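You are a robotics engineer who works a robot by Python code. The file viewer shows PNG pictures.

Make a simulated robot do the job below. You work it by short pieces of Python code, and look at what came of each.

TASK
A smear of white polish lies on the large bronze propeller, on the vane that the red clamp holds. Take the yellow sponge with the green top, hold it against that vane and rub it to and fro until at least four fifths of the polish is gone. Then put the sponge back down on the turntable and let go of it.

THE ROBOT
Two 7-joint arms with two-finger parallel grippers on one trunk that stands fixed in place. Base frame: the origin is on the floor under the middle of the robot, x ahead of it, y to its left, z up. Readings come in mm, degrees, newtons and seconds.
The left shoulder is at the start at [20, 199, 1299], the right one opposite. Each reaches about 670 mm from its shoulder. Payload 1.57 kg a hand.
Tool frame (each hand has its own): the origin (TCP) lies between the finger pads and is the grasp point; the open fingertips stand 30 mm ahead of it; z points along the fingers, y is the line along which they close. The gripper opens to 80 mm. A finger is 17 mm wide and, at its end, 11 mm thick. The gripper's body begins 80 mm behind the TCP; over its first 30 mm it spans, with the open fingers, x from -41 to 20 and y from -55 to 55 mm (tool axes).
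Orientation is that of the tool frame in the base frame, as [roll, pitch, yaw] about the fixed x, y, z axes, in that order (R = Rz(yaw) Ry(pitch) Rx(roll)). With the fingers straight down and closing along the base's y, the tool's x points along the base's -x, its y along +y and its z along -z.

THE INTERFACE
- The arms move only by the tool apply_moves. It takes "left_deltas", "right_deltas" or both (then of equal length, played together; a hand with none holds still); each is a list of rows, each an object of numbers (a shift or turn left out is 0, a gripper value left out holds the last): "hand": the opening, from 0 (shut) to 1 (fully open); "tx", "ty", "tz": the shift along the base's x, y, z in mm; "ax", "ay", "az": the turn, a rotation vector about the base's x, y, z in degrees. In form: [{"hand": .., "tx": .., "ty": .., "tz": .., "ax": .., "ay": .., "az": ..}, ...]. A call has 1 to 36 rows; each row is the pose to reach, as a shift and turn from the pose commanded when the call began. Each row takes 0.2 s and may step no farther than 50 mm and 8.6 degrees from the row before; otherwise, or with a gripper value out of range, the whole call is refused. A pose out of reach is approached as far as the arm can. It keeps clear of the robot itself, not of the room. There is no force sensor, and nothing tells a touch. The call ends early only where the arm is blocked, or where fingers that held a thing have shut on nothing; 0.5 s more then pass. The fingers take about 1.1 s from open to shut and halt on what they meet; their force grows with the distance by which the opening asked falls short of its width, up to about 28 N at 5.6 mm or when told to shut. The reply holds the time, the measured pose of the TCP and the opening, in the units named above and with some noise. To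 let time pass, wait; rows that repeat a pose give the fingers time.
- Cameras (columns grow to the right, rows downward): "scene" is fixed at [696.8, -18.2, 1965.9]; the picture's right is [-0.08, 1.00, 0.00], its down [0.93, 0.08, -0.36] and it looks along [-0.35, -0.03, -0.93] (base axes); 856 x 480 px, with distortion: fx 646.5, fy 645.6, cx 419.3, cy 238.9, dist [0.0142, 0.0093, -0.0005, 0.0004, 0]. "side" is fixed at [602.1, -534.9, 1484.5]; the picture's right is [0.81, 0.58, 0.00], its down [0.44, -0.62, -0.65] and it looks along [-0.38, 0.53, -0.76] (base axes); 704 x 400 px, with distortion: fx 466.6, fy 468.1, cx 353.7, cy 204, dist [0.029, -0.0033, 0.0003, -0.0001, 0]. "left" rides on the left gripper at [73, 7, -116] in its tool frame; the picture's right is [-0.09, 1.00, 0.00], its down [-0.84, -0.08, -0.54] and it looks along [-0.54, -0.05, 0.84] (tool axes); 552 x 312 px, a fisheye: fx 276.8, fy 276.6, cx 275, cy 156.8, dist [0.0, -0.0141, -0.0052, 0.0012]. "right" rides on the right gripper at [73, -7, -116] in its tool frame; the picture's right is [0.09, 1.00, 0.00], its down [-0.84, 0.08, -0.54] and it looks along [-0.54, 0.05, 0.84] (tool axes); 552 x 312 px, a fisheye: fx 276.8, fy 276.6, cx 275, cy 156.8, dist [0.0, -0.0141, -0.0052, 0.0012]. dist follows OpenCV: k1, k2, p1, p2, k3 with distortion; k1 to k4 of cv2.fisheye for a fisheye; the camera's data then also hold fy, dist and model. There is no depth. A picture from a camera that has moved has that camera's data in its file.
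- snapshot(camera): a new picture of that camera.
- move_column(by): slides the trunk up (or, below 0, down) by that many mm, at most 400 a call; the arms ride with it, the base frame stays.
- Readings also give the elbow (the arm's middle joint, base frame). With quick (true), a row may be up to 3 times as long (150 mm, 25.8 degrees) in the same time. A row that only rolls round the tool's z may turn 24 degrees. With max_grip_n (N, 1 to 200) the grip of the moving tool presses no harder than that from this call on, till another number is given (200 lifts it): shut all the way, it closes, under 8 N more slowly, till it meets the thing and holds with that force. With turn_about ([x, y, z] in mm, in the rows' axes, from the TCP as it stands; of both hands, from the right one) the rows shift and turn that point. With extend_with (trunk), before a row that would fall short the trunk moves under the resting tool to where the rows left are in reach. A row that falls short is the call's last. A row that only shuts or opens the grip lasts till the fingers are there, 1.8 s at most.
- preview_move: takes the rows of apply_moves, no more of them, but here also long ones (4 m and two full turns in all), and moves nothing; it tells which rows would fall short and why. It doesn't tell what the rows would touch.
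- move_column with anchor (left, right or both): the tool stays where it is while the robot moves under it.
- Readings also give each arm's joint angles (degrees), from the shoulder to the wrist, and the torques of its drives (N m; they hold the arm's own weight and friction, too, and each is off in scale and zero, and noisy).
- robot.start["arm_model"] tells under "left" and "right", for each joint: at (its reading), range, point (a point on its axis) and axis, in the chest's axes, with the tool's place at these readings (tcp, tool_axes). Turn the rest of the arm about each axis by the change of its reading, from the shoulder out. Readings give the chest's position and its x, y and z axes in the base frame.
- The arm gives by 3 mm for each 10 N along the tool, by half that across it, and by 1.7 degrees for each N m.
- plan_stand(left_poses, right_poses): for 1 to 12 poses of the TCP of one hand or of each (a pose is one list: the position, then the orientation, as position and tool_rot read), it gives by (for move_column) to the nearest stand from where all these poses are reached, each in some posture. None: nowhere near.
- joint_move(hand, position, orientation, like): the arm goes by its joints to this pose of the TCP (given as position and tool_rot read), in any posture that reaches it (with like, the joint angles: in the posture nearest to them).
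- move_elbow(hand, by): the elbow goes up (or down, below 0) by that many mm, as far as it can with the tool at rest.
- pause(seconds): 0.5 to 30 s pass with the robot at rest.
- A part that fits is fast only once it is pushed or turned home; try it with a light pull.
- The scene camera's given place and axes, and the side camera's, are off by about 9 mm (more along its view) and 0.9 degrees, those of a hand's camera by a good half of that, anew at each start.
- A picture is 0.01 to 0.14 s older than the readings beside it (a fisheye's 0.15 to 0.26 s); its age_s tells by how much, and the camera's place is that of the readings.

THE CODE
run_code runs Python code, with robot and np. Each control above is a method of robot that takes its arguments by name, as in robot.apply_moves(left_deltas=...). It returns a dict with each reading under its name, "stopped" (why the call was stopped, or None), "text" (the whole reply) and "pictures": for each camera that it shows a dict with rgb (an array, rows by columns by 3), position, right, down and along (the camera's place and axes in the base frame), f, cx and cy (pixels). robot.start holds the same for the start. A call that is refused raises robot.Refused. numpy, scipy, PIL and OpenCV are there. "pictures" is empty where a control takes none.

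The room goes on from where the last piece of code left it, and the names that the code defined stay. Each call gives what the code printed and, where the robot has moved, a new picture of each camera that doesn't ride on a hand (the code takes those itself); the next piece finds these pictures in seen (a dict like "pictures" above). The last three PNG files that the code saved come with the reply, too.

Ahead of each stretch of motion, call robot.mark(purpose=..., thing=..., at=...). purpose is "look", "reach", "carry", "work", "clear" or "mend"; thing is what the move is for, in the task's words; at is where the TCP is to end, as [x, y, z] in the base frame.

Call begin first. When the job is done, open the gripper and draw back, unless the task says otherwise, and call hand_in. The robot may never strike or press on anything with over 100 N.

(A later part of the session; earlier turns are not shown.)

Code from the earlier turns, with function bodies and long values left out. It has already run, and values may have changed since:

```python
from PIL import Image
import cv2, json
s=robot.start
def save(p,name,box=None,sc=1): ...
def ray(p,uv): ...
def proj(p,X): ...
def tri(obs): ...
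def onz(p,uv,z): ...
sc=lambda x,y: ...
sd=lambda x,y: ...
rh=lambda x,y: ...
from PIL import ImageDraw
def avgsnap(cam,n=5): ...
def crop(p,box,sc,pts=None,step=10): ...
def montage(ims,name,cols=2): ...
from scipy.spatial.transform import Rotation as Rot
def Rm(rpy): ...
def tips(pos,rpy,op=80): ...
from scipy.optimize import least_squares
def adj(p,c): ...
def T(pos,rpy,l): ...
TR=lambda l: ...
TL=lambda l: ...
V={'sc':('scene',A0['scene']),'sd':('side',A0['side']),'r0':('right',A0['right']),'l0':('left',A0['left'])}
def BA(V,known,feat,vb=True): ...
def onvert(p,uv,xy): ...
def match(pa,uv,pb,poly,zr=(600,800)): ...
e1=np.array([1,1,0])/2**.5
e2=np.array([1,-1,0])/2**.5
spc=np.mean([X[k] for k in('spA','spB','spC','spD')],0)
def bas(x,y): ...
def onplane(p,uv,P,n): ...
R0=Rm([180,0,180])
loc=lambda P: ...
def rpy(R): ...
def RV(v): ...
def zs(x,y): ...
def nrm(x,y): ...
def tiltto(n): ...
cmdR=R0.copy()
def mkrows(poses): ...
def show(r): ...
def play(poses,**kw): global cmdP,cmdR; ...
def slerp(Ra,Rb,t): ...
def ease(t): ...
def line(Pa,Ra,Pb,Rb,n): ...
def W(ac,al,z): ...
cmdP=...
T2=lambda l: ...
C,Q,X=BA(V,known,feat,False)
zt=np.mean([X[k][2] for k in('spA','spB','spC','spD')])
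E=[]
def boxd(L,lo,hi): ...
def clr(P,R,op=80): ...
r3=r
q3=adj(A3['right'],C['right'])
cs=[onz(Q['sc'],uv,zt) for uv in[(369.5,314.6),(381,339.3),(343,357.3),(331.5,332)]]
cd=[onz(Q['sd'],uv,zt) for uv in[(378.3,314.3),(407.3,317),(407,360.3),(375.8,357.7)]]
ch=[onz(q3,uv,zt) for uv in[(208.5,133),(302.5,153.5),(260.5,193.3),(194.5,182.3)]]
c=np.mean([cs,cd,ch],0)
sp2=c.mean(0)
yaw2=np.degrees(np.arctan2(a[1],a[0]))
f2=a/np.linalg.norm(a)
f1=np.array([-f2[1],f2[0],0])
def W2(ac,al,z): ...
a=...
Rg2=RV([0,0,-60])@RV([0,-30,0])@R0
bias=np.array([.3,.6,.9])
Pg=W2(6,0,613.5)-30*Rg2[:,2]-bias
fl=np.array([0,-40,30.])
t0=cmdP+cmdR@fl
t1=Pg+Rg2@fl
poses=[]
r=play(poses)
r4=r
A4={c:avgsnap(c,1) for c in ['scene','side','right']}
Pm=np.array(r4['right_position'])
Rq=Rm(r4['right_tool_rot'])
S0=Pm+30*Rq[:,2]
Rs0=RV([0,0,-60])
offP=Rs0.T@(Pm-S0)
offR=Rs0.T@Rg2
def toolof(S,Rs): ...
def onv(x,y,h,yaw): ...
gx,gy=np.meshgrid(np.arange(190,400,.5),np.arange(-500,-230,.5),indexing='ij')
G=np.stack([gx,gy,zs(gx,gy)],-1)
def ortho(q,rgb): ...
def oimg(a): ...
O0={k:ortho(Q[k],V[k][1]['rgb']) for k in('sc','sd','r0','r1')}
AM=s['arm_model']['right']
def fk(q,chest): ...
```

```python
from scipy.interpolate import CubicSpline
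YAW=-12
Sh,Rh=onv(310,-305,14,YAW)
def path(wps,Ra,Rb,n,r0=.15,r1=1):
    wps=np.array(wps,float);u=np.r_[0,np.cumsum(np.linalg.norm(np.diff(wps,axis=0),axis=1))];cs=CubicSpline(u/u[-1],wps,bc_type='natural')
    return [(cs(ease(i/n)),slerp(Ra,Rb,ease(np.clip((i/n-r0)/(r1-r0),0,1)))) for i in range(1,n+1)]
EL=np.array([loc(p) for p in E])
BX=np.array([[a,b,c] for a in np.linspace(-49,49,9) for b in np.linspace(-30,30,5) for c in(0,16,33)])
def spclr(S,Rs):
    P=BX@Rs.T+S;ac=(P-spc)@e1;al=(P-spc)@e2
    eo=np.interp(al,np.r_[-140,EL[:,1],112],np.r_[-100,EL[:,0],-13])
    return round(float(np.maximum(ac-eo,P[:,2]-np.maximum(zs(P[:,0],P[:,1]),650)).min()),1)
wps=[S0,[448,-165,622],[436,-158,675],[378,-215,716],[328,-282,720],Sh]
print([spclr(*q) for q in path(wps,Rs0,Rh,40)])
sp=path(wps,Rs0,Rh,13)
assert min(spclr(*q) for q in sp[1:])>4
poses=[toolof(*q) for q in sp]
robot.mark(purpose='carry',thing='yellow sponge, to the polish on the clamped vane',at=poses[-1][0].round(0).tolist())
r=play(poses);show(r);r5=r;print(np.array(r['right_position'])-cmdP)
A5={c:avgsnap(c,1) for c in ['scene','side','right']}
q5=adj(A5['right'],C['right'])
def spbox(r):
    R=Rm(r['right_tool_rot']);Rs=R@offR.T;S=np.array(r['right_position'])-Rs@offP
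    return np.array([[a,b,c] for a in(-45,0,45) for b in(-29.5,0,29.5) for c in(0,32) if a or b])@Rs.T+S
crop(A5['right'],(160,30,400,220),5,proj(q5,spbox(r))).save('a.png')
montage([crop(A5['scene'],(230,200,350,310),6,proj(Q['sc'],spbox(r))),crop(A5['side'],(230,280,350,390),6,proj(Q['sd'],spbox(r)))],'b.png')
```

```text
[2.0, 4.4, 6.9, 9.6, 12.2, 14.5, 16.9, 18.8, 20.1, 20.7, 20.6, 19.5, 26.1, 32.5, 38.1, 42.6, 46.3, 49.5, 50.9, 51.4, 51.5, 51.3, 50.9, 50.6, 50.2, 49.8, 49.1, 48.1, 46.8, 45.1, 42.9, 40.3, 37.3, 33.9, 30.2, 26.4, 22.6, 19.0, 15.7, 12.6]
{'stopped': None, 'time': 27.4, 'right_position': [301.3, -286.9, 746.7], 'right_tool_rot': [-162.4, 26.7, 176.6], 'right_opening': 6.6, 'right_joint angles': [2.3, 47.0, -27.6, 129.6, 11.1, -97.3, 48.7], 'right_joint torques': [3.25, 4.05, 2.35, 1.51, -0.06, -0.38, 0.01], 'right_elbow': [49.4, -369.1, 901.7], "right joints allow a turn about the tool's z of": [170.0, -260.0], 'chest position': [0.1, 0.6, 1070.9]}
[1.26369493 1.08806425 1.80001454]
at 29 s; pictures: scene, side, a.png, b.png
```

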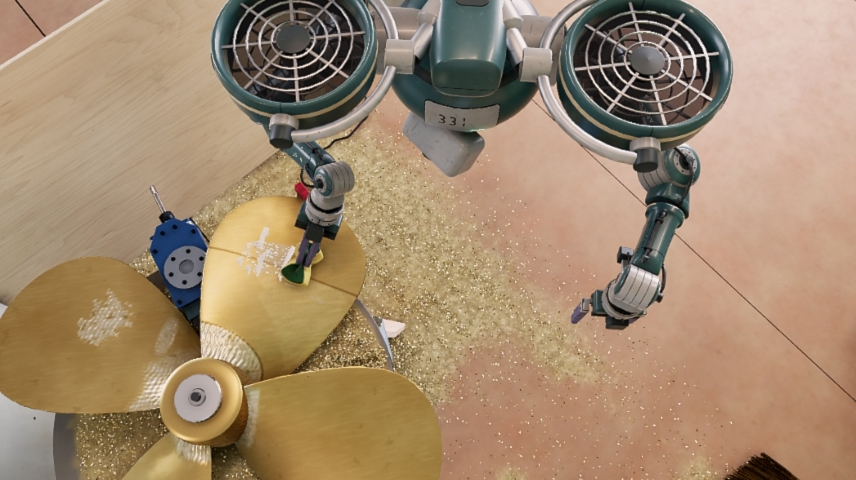

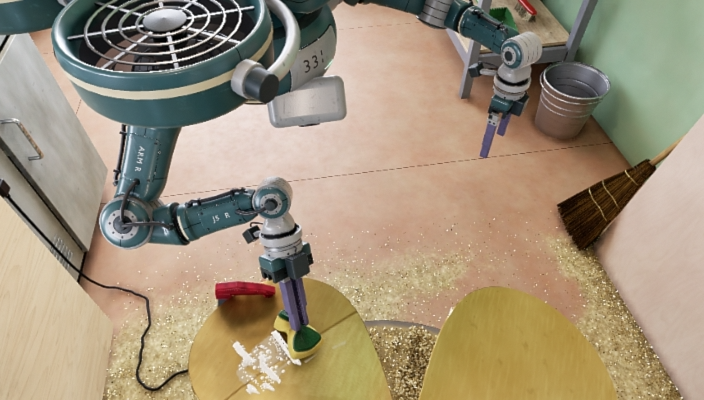

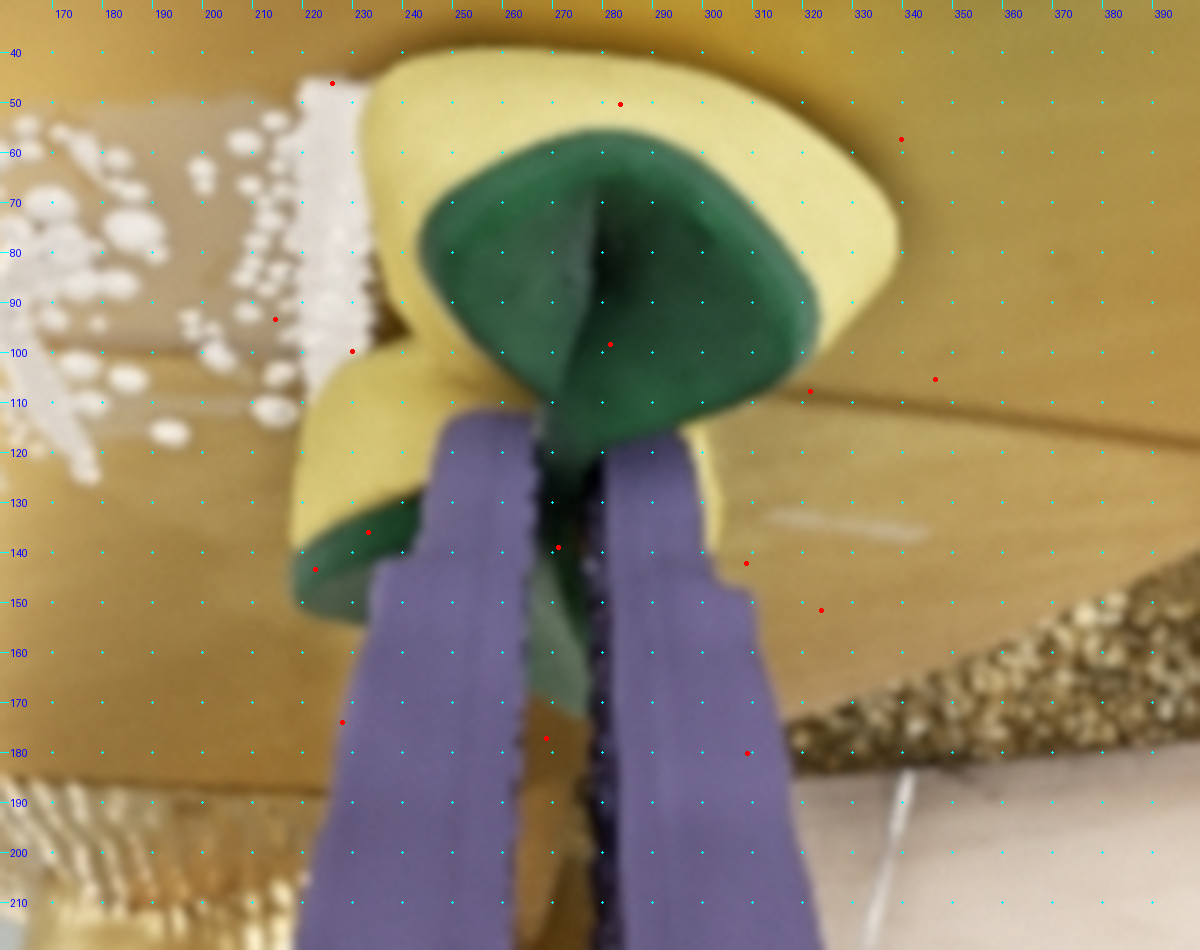

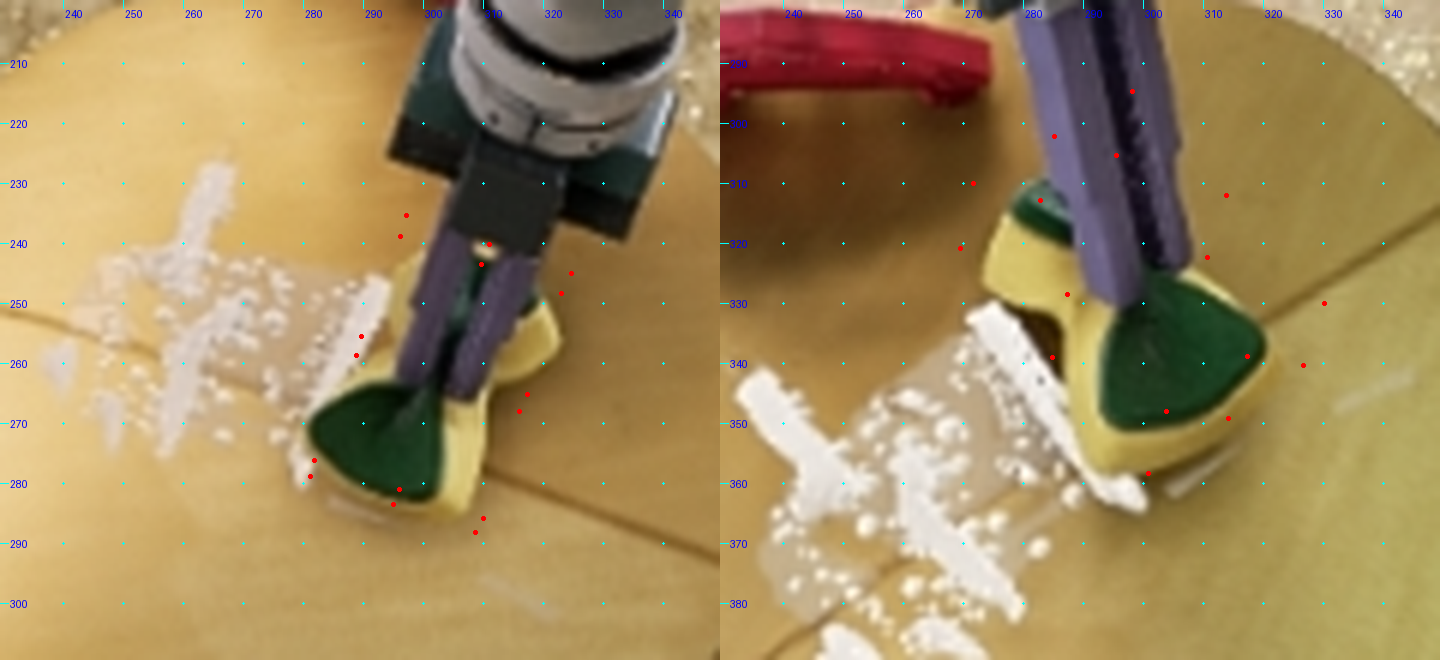

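```python
def rel(P): return (Rh.T@(P-onv(310,-305,0,YAW)[0])).round(1)
for n,o in {'green far L':[('sc',(280.7,271)),('sd',(293.5,350.5)),('h',(218,150))],'green far R':[('sc',(302,282.5)),('sd',(320.3,337))],
 'yel near L':[('sd',(273.5,327)),('h',(233,47))],'yel near R':[('sc',(323,257)),('h',(339.5,75))],'green near L':[('sd',(278.5,313)),('h',(244,78))],
 'yel far R':[('sc',(306.5,285)),('sd',(321,343))],'yel far L':[('sd',(294,358.5)),('h',(222,110))]}.items():
    P,e=tri([(q5 if k=='h' else Q[k],uv) for k,uv in o]);print(n,rel(P),e)
print([rel(p).tolist() for p in tips(r5['right_position'],r5['right_tool_rot'],6.6)])
r=robot.snapshot(camera='right');print(r['text'])
save(r['pictures']['right'],'a.png',None,2.5)
```

```text
green far L [ 34.2 -37.   33.4] [[-0.8, -0.3], [1.1, -0.6], [0.0, -1.2]]
green far R [42.4 12.6 37.1] [[0.0, -0.2], [0.2, 0.1]]
yel near L [-34.9 -26.8   5.2] [[-0.3, 0.1], [0.9, 0.5]]
yel near R [-27.5  35.1  11.2] [[-0.3, -0.0], [1.0, 0.0]]
green near L [-39.8 -16.9  33.4] [[-0.5, 0.2], [1.7, 1.0]]
yel far R [39.3 23.7  4.9] [[-0.0, 0.2], [-0.2, -0.2]]
yel far L [ 33.4 -35.8   1.9] [[-1.8, 0.7], [3.7, 2.2]]
[[8.1, -2.9, 35.8], [8.1, -13.9, 35.8], [-6.6, -3.0, 27.3], [-6.6, -14.0, 27.3], [8.1, 3.7, 35.8], [8.0, 14.7, 35.8], [-6.7, 3.6, 27.3], [-6.7, 14.6, 27.3]]
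taken
at 29 s; pictures: a.png
```

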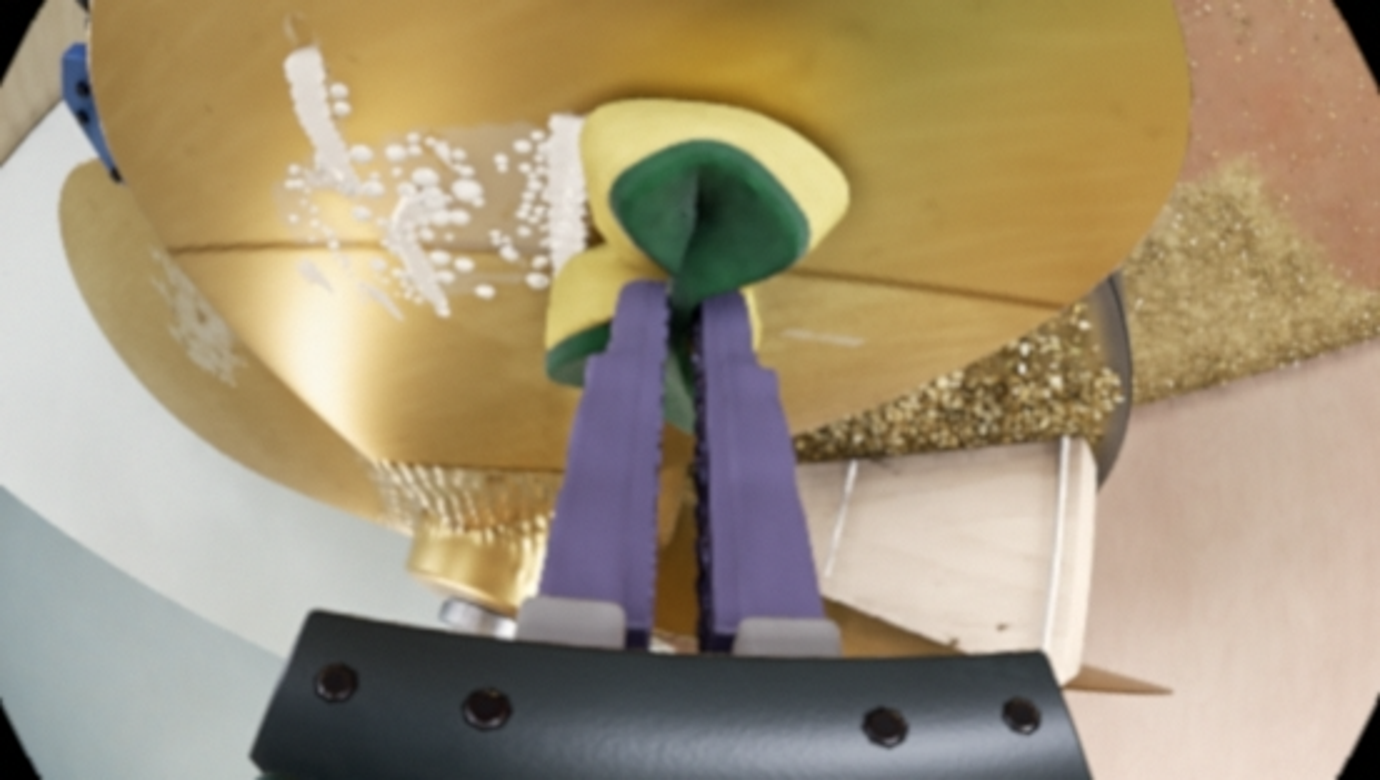

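```python
def stroke(a,b,n,yaw=None):
    a=np.array(a,float);b=np.array(b,float)
    return [toolof(*onv(*(a+(b-a)*(.5-.5*np.cos(np.pi*i/n))),YAW if yaw is None else yaw)) for i in range(1,n+1)]
def look(r):
    global A,qh
    A={c:avgsnap(c,1) for c in ['scene','side','right']};qh=adj(A['right'],C['right'])
    save(A['right'],'a.png',None,2.5)
    montage([oimg(ortho(Q['sc'],A['scene']['rgb'])),oimg(ortho(Q['sd'],A['side']['rgb'])),oimg(ortho(qh,A['right']['rgb']))],'b.png',3)
    print('dev',(np.array(r['right_position'])-cmdP).round(1),Rot.from_matrix(Rm(r['right_tool_rot'])@cmdR.T).as_rotvec(degrees=True).round(2))
poses=stroke((310,-305,14),(310,-305,0),3)+stroke((310,-305,0),(306,-425,0),7)+stroke((306,-425,0),(310,-292,0),7)
robot.mark(purpose='work',thing='white polish on the vane that the red clamp holds',at=poses[-1][0].round(0).tolist())
r=play(poses);show(r);look(r)
```

```text
{'stopped': None, 'time': 32.7, 'right_position': [301.0, -282.0, 732.9], 'right_tool_rot': [-161.9, 26.7, 176.7], 'right_opening': 2.3, 'right_joint angles': [3.8, 46.4, -32.8, 127.2, 8.5, -96.0, 51.7], 'right_joint torques': [1.35, 1.89, 0.41, 1.26, 1.02, -0.15, 0.21], 'right_elbow': [54.0, -363.2, 898.6], "right joints allow a turn about the tool's z of": [170.0, -260.0], 'chest position': [0.8, -0.1, 1071.3]}
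dev [ 1.7 -3.5  4.8] [-0.42 -0.43  0.12]
at 33 s; pictures: scene, side, a.png, b.png
```

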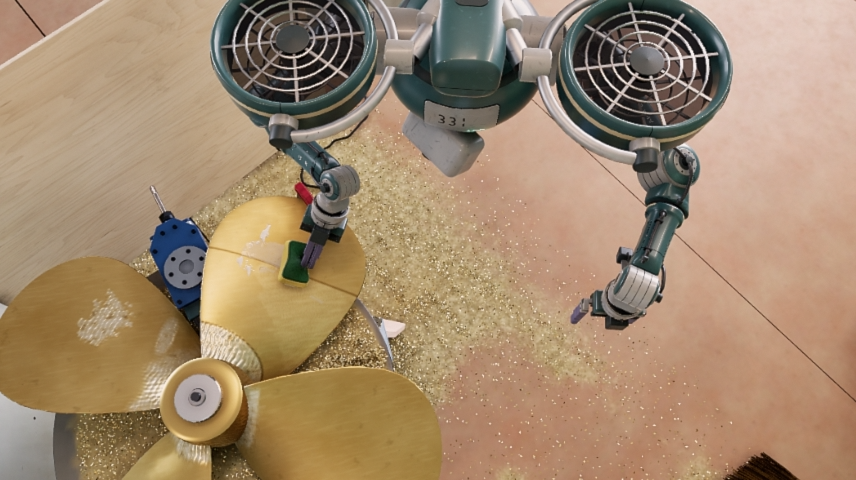

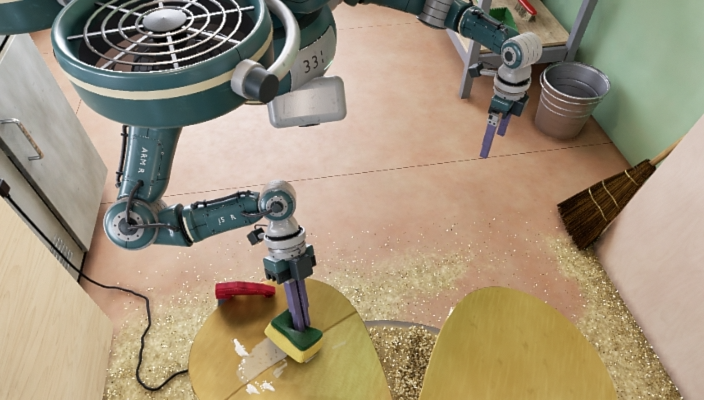

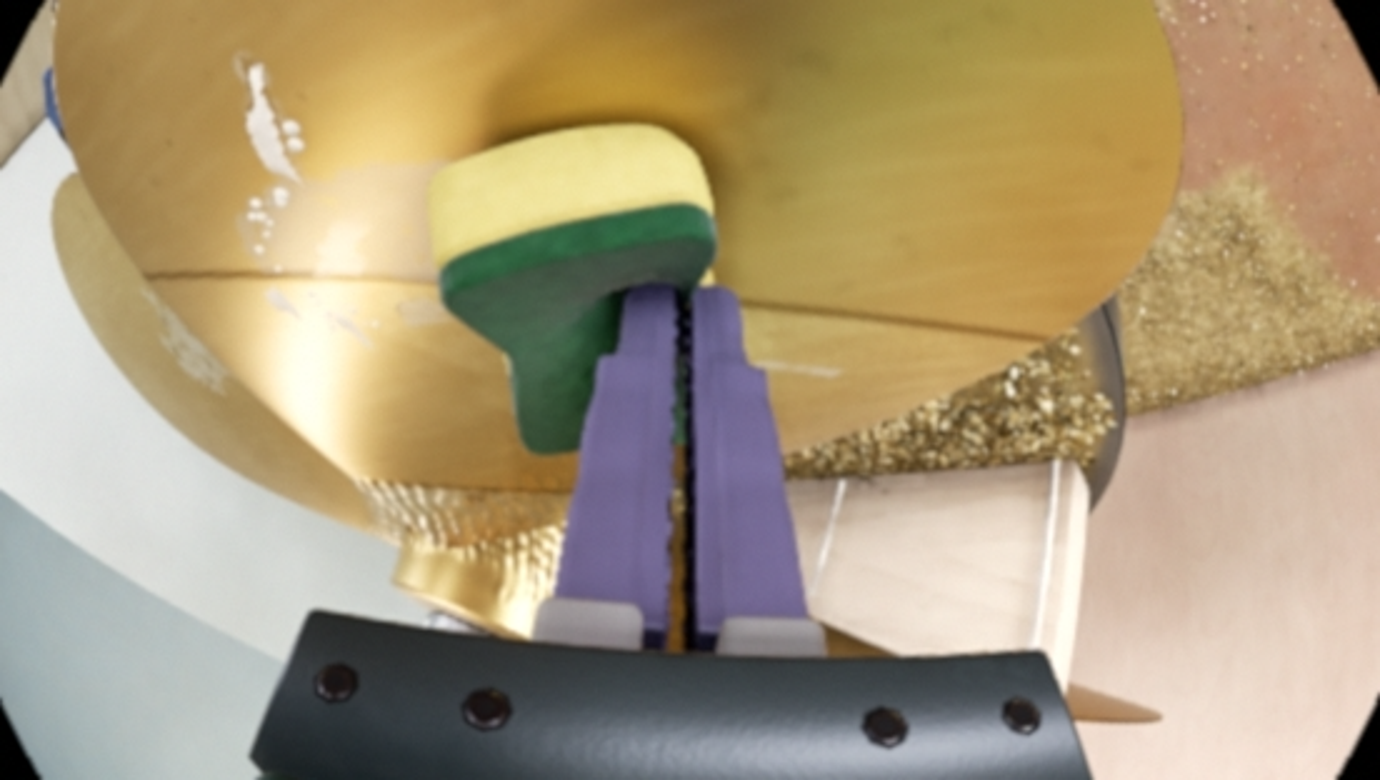

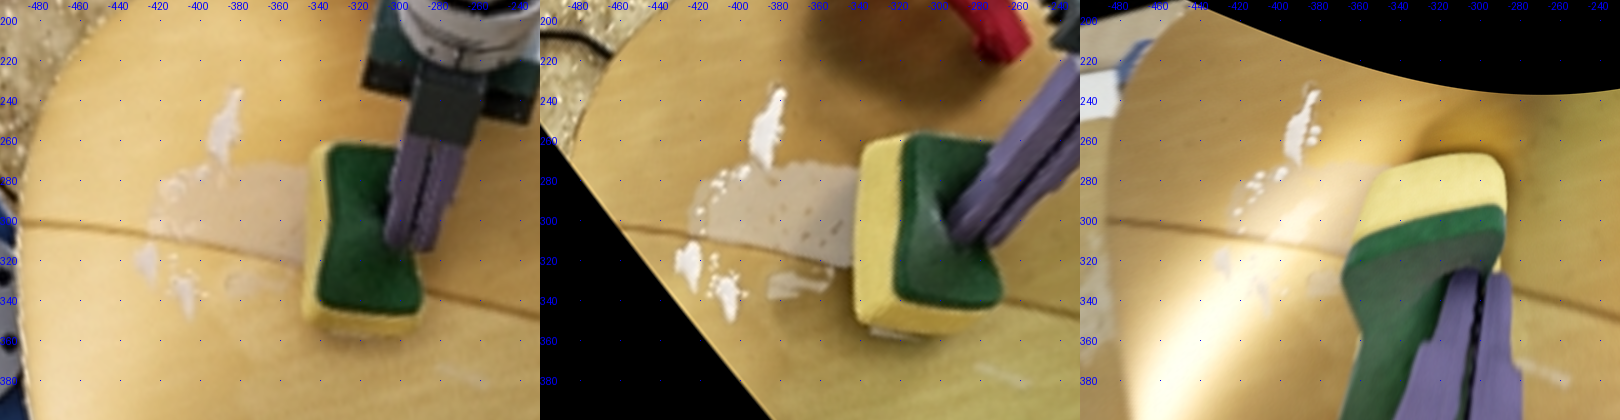

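```python
seq=[(-292,1.5,.18),(-293,4,.18),(-294,8,.18),(-296,14,.25),(-300,21,1),(-307,25,1),(-312,26,1),(-314,26,1)]
poses=[toolof(*onv(310,y,h,YAW+min(1,max(0,(i-3)/4))*10))+(g,) for i,(y,h,g) in enumerate(seq)]
robot.mark(purpose='mend',thing='yellow sponge that slipped in the fingers',at=poses[-1][0].round(0).tolist())
r=play(poses);show(r);look(r)
montage([crop(A['scene'],(255,220,335,300),8),crop(A['side'],(250,295,340,375),8),crop(A['right'],(190,10,370,170),4)],'c.png',3)
```

```text
{'stopped': None, 'time': 34.9, 'right_position': [299.6, -295.9, 761.7], 'right_tool_rot': [-163.4, 24.7, -174.3], 'right_opening': 79.6, 'right_joint angles': [1.0, 57.5, -24.4, 132.6, 22.7, -90.0, 43.9], 'right_joint torques': [3.42, 4.77, 3.29, 2.62, -0.39, 0.18, 0.11], 'right_elbow': [45.1, -395.4, 934.0], "right joints allow a turn about the tool's z of": [190.0, -240.0], 'chest position': [-0.2, 0.8, 1071.0]}
dev [-0.7  0.6  2.2] [-0.04  0.04  0.02]
at 35 s; pictures: scene, side, a.png, b.png
```

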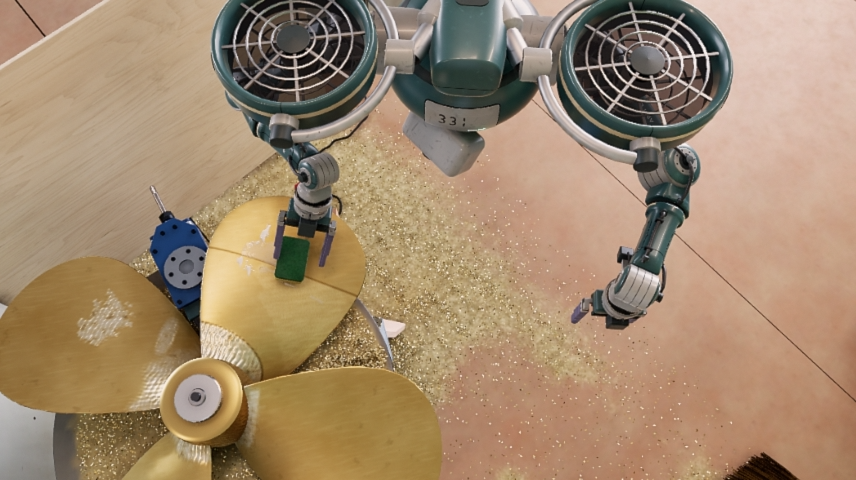

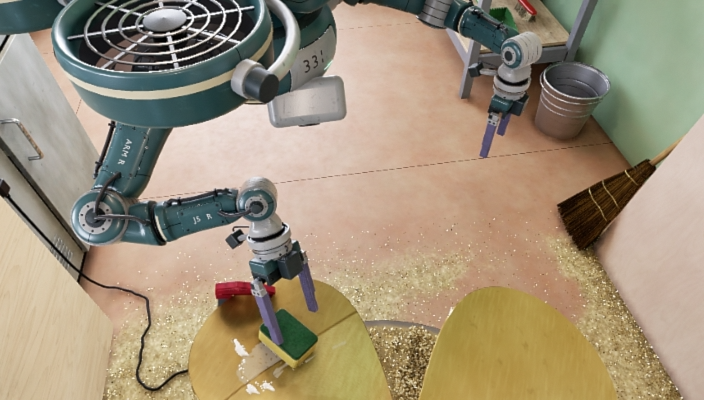

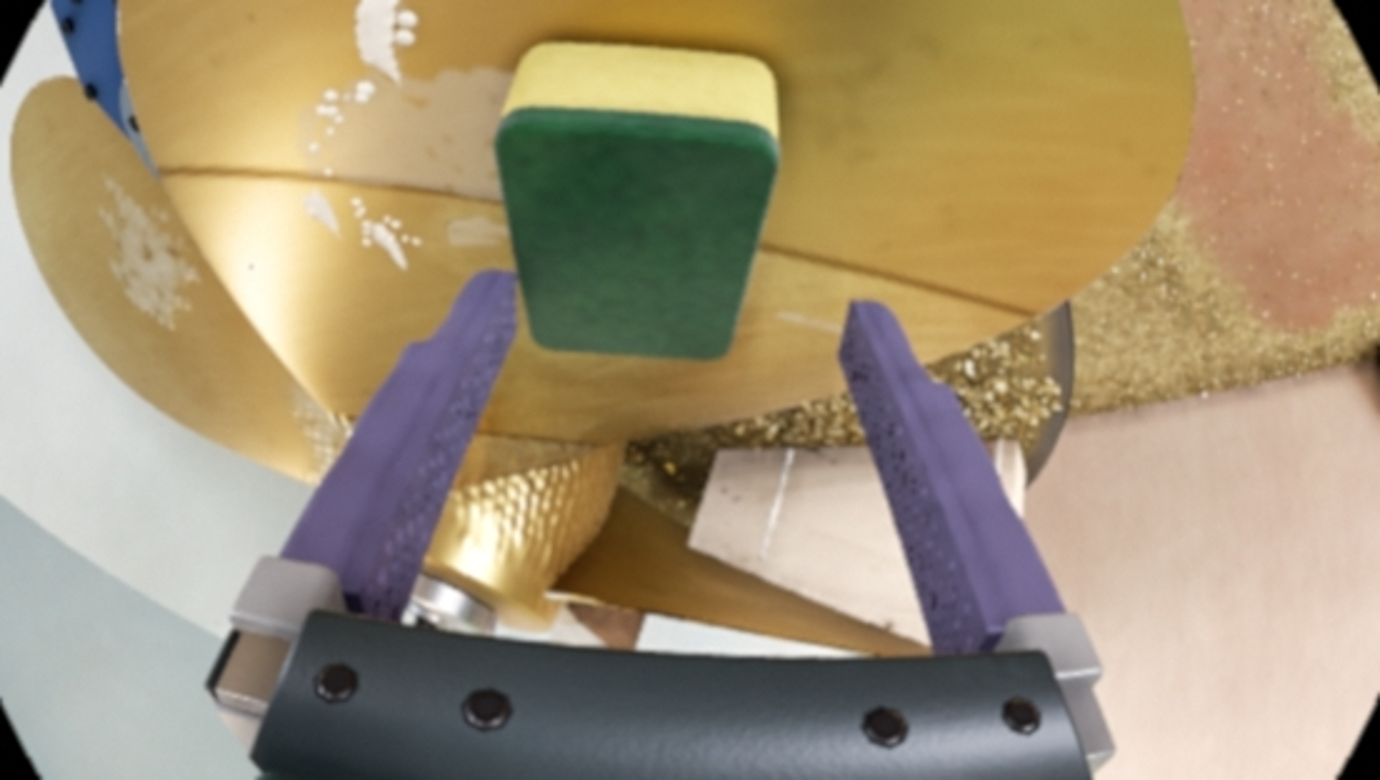

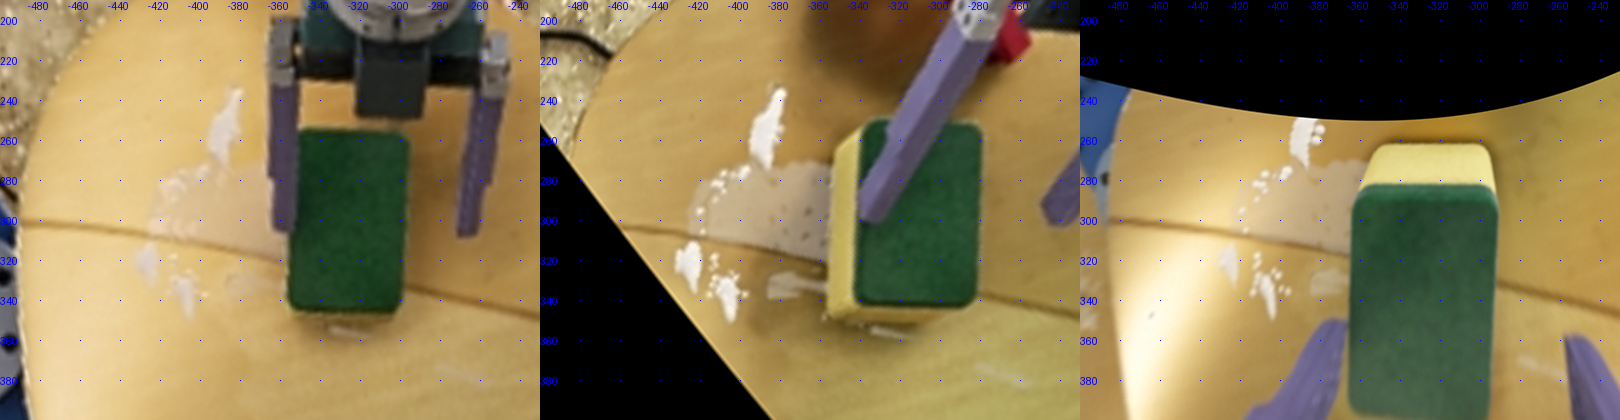

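View /workdir/runs/start0/c.png

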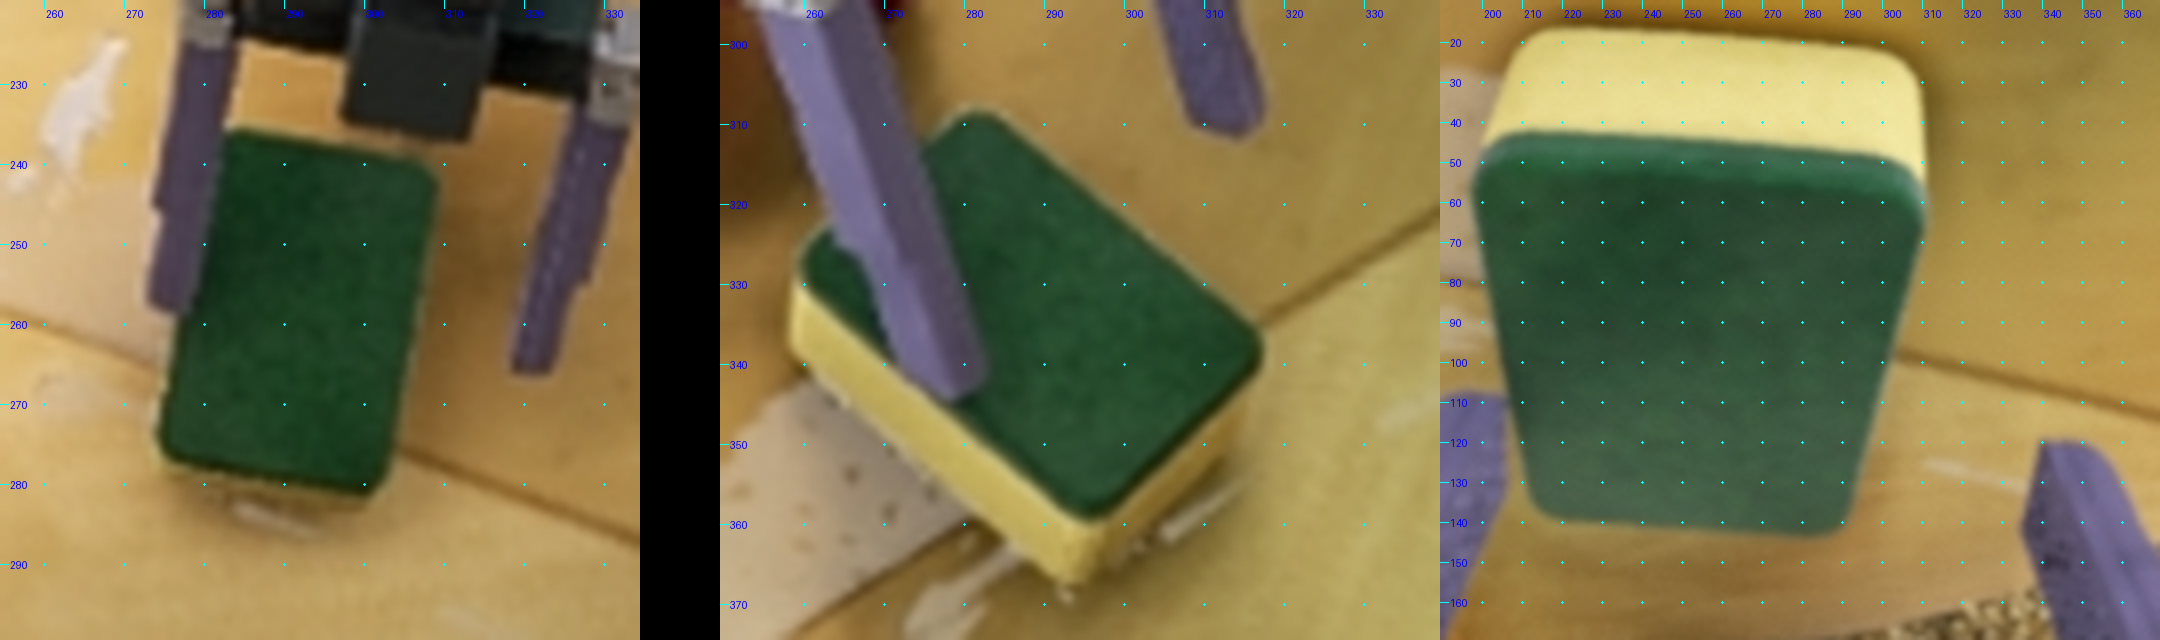

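```python
cor={'nL':[('sd',(257.3,328.5)),('h',(195.7,49.7))],'nR':[('sc',(310,239.8)),('sd',(281.3,306.8)),('h',(313,58))],
'fR':[('sc',(302.3,281.8)),('sd',(319.2,338.5)),('h',(290,144.3))],'fL':[('sc',(273.6,276.8)),('sd',(295.7,360.7)),('h',(212.7,138.8))]}
cc={}
for n,o in cor.items():
    P,e=tri([(qh if k=='h' else Q[k],uv) for k,uv in o]);cc[n]=P;nn=nrm(P[0],P[1]-9);print(n,P.round(1),((P[2]-zs(P[0],P[1]))*nn[2]).round(1),e)
ct=np.mean(list(cc.values()),0);ax=cc['fR']+cc['fL']-cc['nR']-cc['nL'];ay=cc['fR']+cc['nR']-cc['fL']-cc['nL'];n=np.cross(ax,ay);n/=np.linalg.norm(n)
Sb=ct-32*n;print(ct,n,nrm(*Sb[:2]),Sb,zs(*Sb[:2]),np.linalg.norm(ax)/2,np.linalg.norm(ay)/2)
axl=tiltto(n).T@ax;yw=np.degrees(np.arctan2(axl[1],axl[0]));print(yw)
Pb=onplane(qh,(260,17.8),(cc['nL']+cc['nR'])/2,ax);print('bottom edge',Pb,zs(*Pb[:2]),(ct-Pb)@n)
tp=tips(r['right_position'],r['right_tool_rot']);print(((tp-Sb)@tiltto(n)@RV([0,0,yw])).round(1))
print(proj(Q['sd'],tp).round(1),proj(Q['sc'],tp).round(1))
```

```text
nL [ 264.5 -346.9  735. ] 29.2 [[0.7, -0.2], [-1.8, -1.2]]
nR [ 264.6 -288.5  721.9] 29.2 [[0.2, -0.1], [0.3, -0.0], [-1.4, -0.4]]
fR [ 354.4 -293.1  714.5] 29.4 [[0.3, 0.2], [0.1, -0.3], [-1.3, -0.4]]
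fL [ 352.4 -349.9  730.2] 27.9 [[-0.1, -0.0], [0.6, -0.4], [-1.0, -0.8]]
[ 308.96162847 -319.60717024  725.40342324] [0.07718619 0.24087543 0.96748195] [0.07091028 0.25287306 0.96489738] [ 306.49167033 -327.31518395  694.4440009 ] 697.5797530563306 89.149057473633 59.4096286591916
-1.9527442707328837
bottom edge [ 262.20232984 -323.92987936  698.6038981 ] 700.0893678329679 30.578463384744186
[[  9.4 -26.4  50.9]
 [  9.4 -37.4  51.1]
 [ -5.4 -26.6  42.5]
 [ -5.4 -37.6  42.7]
 [  9.4  53.5  49.6]
 [  9.4  64.5  49.4]
 [ -5.3  53.4  41.2]
 [ -5.3  64.4  41. ]]
[[283.4 339.9]
 [278.8 344.1]
 [276.3 337.3]
 [271.7 341.4]
 [314.3 311.5]
 [318.3 307.9]
 [307.4 309.4]
 [311.3 305.9]] [[278.3 258.5]
 [272.8 257.6]
 [279.5 252.4]
 [274.  251.5]
 [317.9 265.4]
 [323.3 266.3]
 [318.7 259.3]
 [324.  260.2]]
at 35 s; pictures: none, as the robot has not moved
```

```python
bias=np.array([.2,.7,1.9])
def onv(x,y,h,yaw):
    n=nrm(x,y);return np.array([x,y,zs(x,y)-1.3])+h*n,tiltto(n)@RV([0,0,yaw])
offP_old,offR_old=offP.copy(),offR.copy()
def ik(P,R,q0,ch):
    def f(q):
        p,Rr,_,_=fk(q,ch);return np.r_[p-P,Rot.from_matrix(Rr@R.T).as_rotvec(degrees=True)*3,(q-q0)*.01]
    return least_squares(f,q0).x.round(0)
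for beta in(5,10,15,20):
    offR=RV([0,-beta,0])@R0;offP=np.array([0,0,9.])-30*offR[:,2]
    ps=[toolof(*onv(x,y,h,-2)) for x,y,h in[(307,-327,28),(307,-327,0),(307,-430,-4),(270,-430,-4),(270,-340,-4),(290,-300,-4),(320,-290,-4),(320,-290,40)]]
    print(beta,robot.preview_move(right_deltas=mkrows(ps))['text'],[ik(*p,np.array(r['right_joint angles']),r['chest position'])[5] for p in ps])
```

```text
5 every row is in reach [np.float64(-112.0), np.float64(-106.0), np.float64(-89.0), np.float64(-85.0), np.float64(-101.0), np.float64(-108.0), np.float64(-108.0), np.float64(-118.0)]
10 every row is in reach [np.float64(-108.0), np.float64(-101.0), np.float64(-81.0), np.float64(-84.0), np.float64(-95.0), np.float64(-104.0), np.float64(-105.0), np.float64(-114.0)]
15 every row is in reach [np.float64(-102.0), np.float64(-96.0), np.float64(-74.0), np.float64(-81.0), np.float64(-88.0), np.float64(-99.0), np.float64(-101.0), np.float64(-111.0)]
20 every row is in reach [np.float64(-97.0), np.float64(-90.0), np.float64(-52.0), np.float64(-76.0), np.float64(-81.0), np.float64(-94.0), np.float64(-96.0), np.float64(-107.0)]
at 35 s; pictures: scene, side
```

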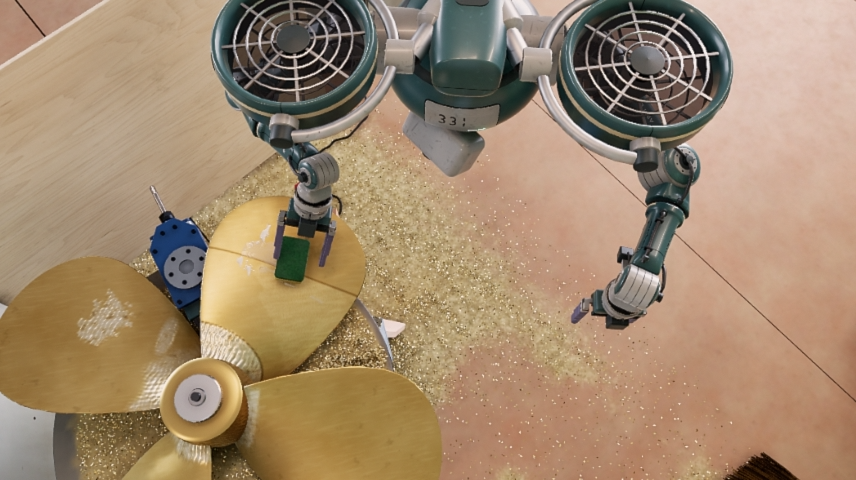

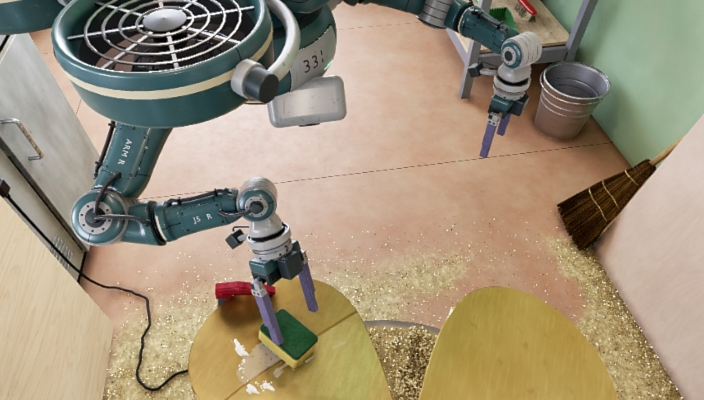

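```python
YAW=-2
offR=RV([0,-12,0])@R0;offP=np.array([1,0,9.])-30*offR[:,2]
Pg,Rg3=toolof(*onv(307,-327,0,YAW))
tl_=np.array([0,0,30.]);t0=cmdP+cmdR@tl_;t1=Pg+Rg3@tl_;n=nrm(307,-327)
d=t1-t0;dn=(d@n)*n;dt=d-dn
poses=[]
for a,b,c in[(.4,0,.2),(.85,.06,.5),(1,.25,.8),(1,.55,1),(1,.85,1),(1,1,1)]:
    R=slerp(cmdR,Rg3,c);poses.append((t0+a*dt+b*dn-R@tl_,R))
poses.append((Pg,Rg3,36/80))
robot.mark(purpose='mend',thing='yellow sponge, gripped anew',at=Pg.round(0).tolist())
r=play(poses);show(r);look(r);r6=r
```

```text
{'stopped': None, 'time': 37.5, 'right_position': [303.0, -317.0, 731.8], 'right_tool_rot': [-165.1, 8.0, -179.2], 'right_opening': 37.0, 'right_joint angles': [14.9, 50.3, -28.1, 113.3, 34.6, -99.6, 33.7], 'right_joint torques': [5.19, 4.47, 3.28, 1.94, -0.18, -0.11, 0.02], 'right_elbow': [86.2, -375.2, 918.7], "right joints allow a turn about the tool's z of": [200.0, -220.0], 'chest position': [-0.2, 0.6, 1071.0]}
dev [-1.3  0.8  0.2] [0.06 0.03 0.19]
at 38 s; pictures: scene, side, a.png, b.png
```

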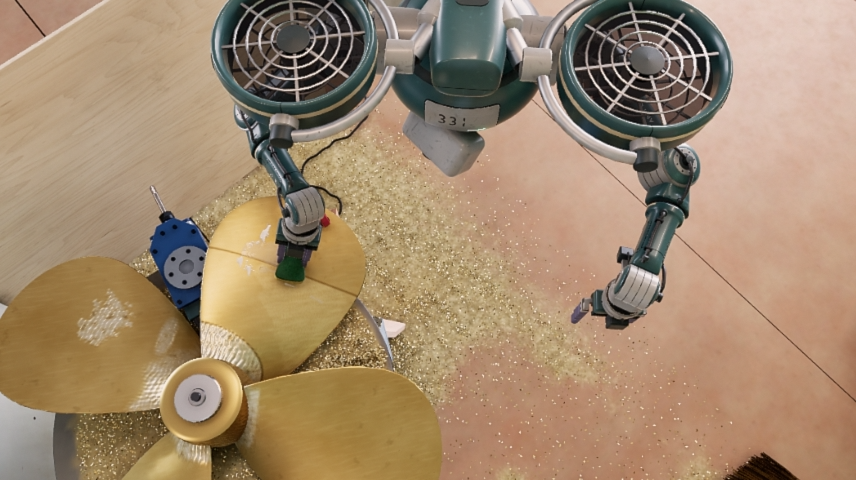

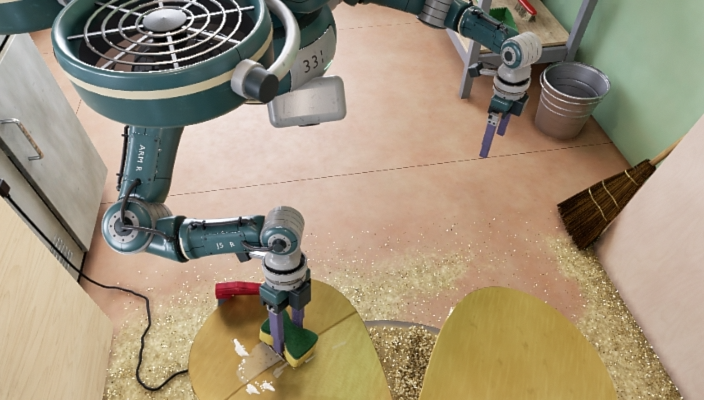

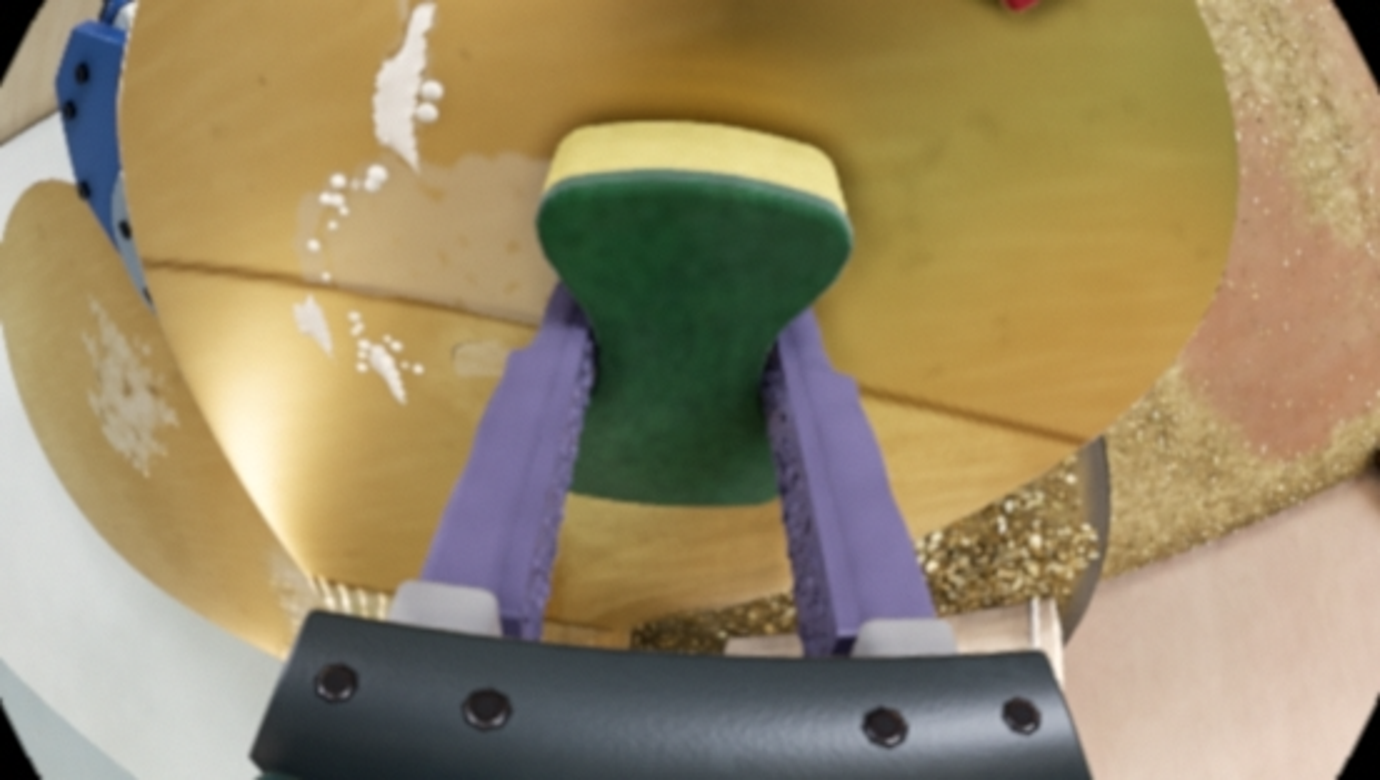

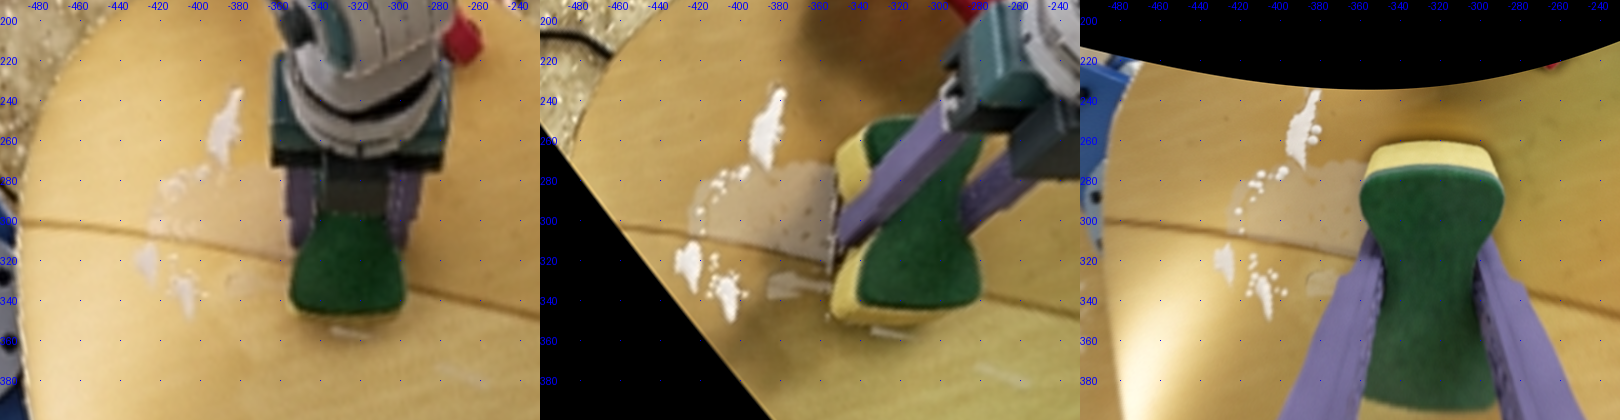

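```python
H=-2.5
poses=stroke((307,-327,0),(307,-327,H),1)+stroke((307,-327,H),(318,-430,H),6)+stroke((318,-430,H),(314,-300,H),7)+stroke((314,-300,H),(292,-430,H),7)+stroke((292,-430,H),(298,-300,H),7)
robot.mark(purpose='work',thing='white polish on the vane that the red clamp holds',at=poses[-1][0].round(0).tolist())
r=play(poses);show(r);look(r)
def tiph(r):
    tp=tips(r['right_position'],r['right_tool_rot'],r['right_opening']);return ((tp[:,2]-zs(tp[:,0],tp[:,1])+1.3)*.96).round(1)
print(tiph(r6),tiph(r))
```

```text
STOPPED time: 38.8
left_position: [396.4, 294.7, 780.6]
left_tool_rot: [-180.0, 0.0, 180.0]
left_opening: 80.2
left_joint angles: [59.5, 46.3, -58.3, 75.0, 68.0, -92.6, 22.3]
left_joint torques: [8.29, 2.31, 3.48, 1.39, 0.07, -0.03, 0.04]
left_elbow: [183.7, 357.7, 989.3]
right_position: [305.9, -325.0, 733.5]
right_tool_rot: [-165.3, 8.6, -179.4]
right_opening: 37.1
right_joint angles: [13.7, 51.9, -26.7, 113.1, 35.5, -97.5, 32.9]
right_joint torques: [4.16, 5.22, 3.27, 1.62, -0.28, -0.04, 0.01]
right_elbow: [79.8, -378.7, 924.7]
right joints allow a turn about the tool's z of: [210.0, -220.0]
trunk travel left (down, up): [-446.0, 794.0]
chest position: [-0.3, 0.7, 1071.0]
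chest axes: [[1.0, 0.0, 0.0001], [0.0, 1.0, 0.0001], [-0.0001, -0.0001, 1.0]]
stopped in row 3 (right hand): the held thing left the tool; the commanded pose is now the measured one
{'stopped': 'stopped in row 3 (right hand): the held thing left the tool; the commanded pose is now the measured one', 'time': 38.8, 'right_position': [305.9, -325.0, 733.5], 'right_tool_rot': [-165.3, 8.6, -179.4], 'right_opening': 37.1, 'right_joint angles': [13.7, 51.9, -26.7, 113.1, 35.5, -97.5, 32.9], 'right_joint torques': [4.16, 5.22, 3.27, 1.62, -0.28, -0.04, 0.01], 'right_elbow': [79.8, -378.7, 924.7], "right joints allow a turn about the tool's z of": [210.0, -220.0], 'chest position': [-0.3, 0.7, 1071.0]}
dev [0. 0. 0.] [0. 0. 0.]
[8.9 8.8 5.6 5.7 9.2 9.3 5.4 5.3] [8.7 8.6 5.3 5.4 9.2 9.4 5.3 5.4]
at 39 s; pictures: scene, side, a.png, b.png
```

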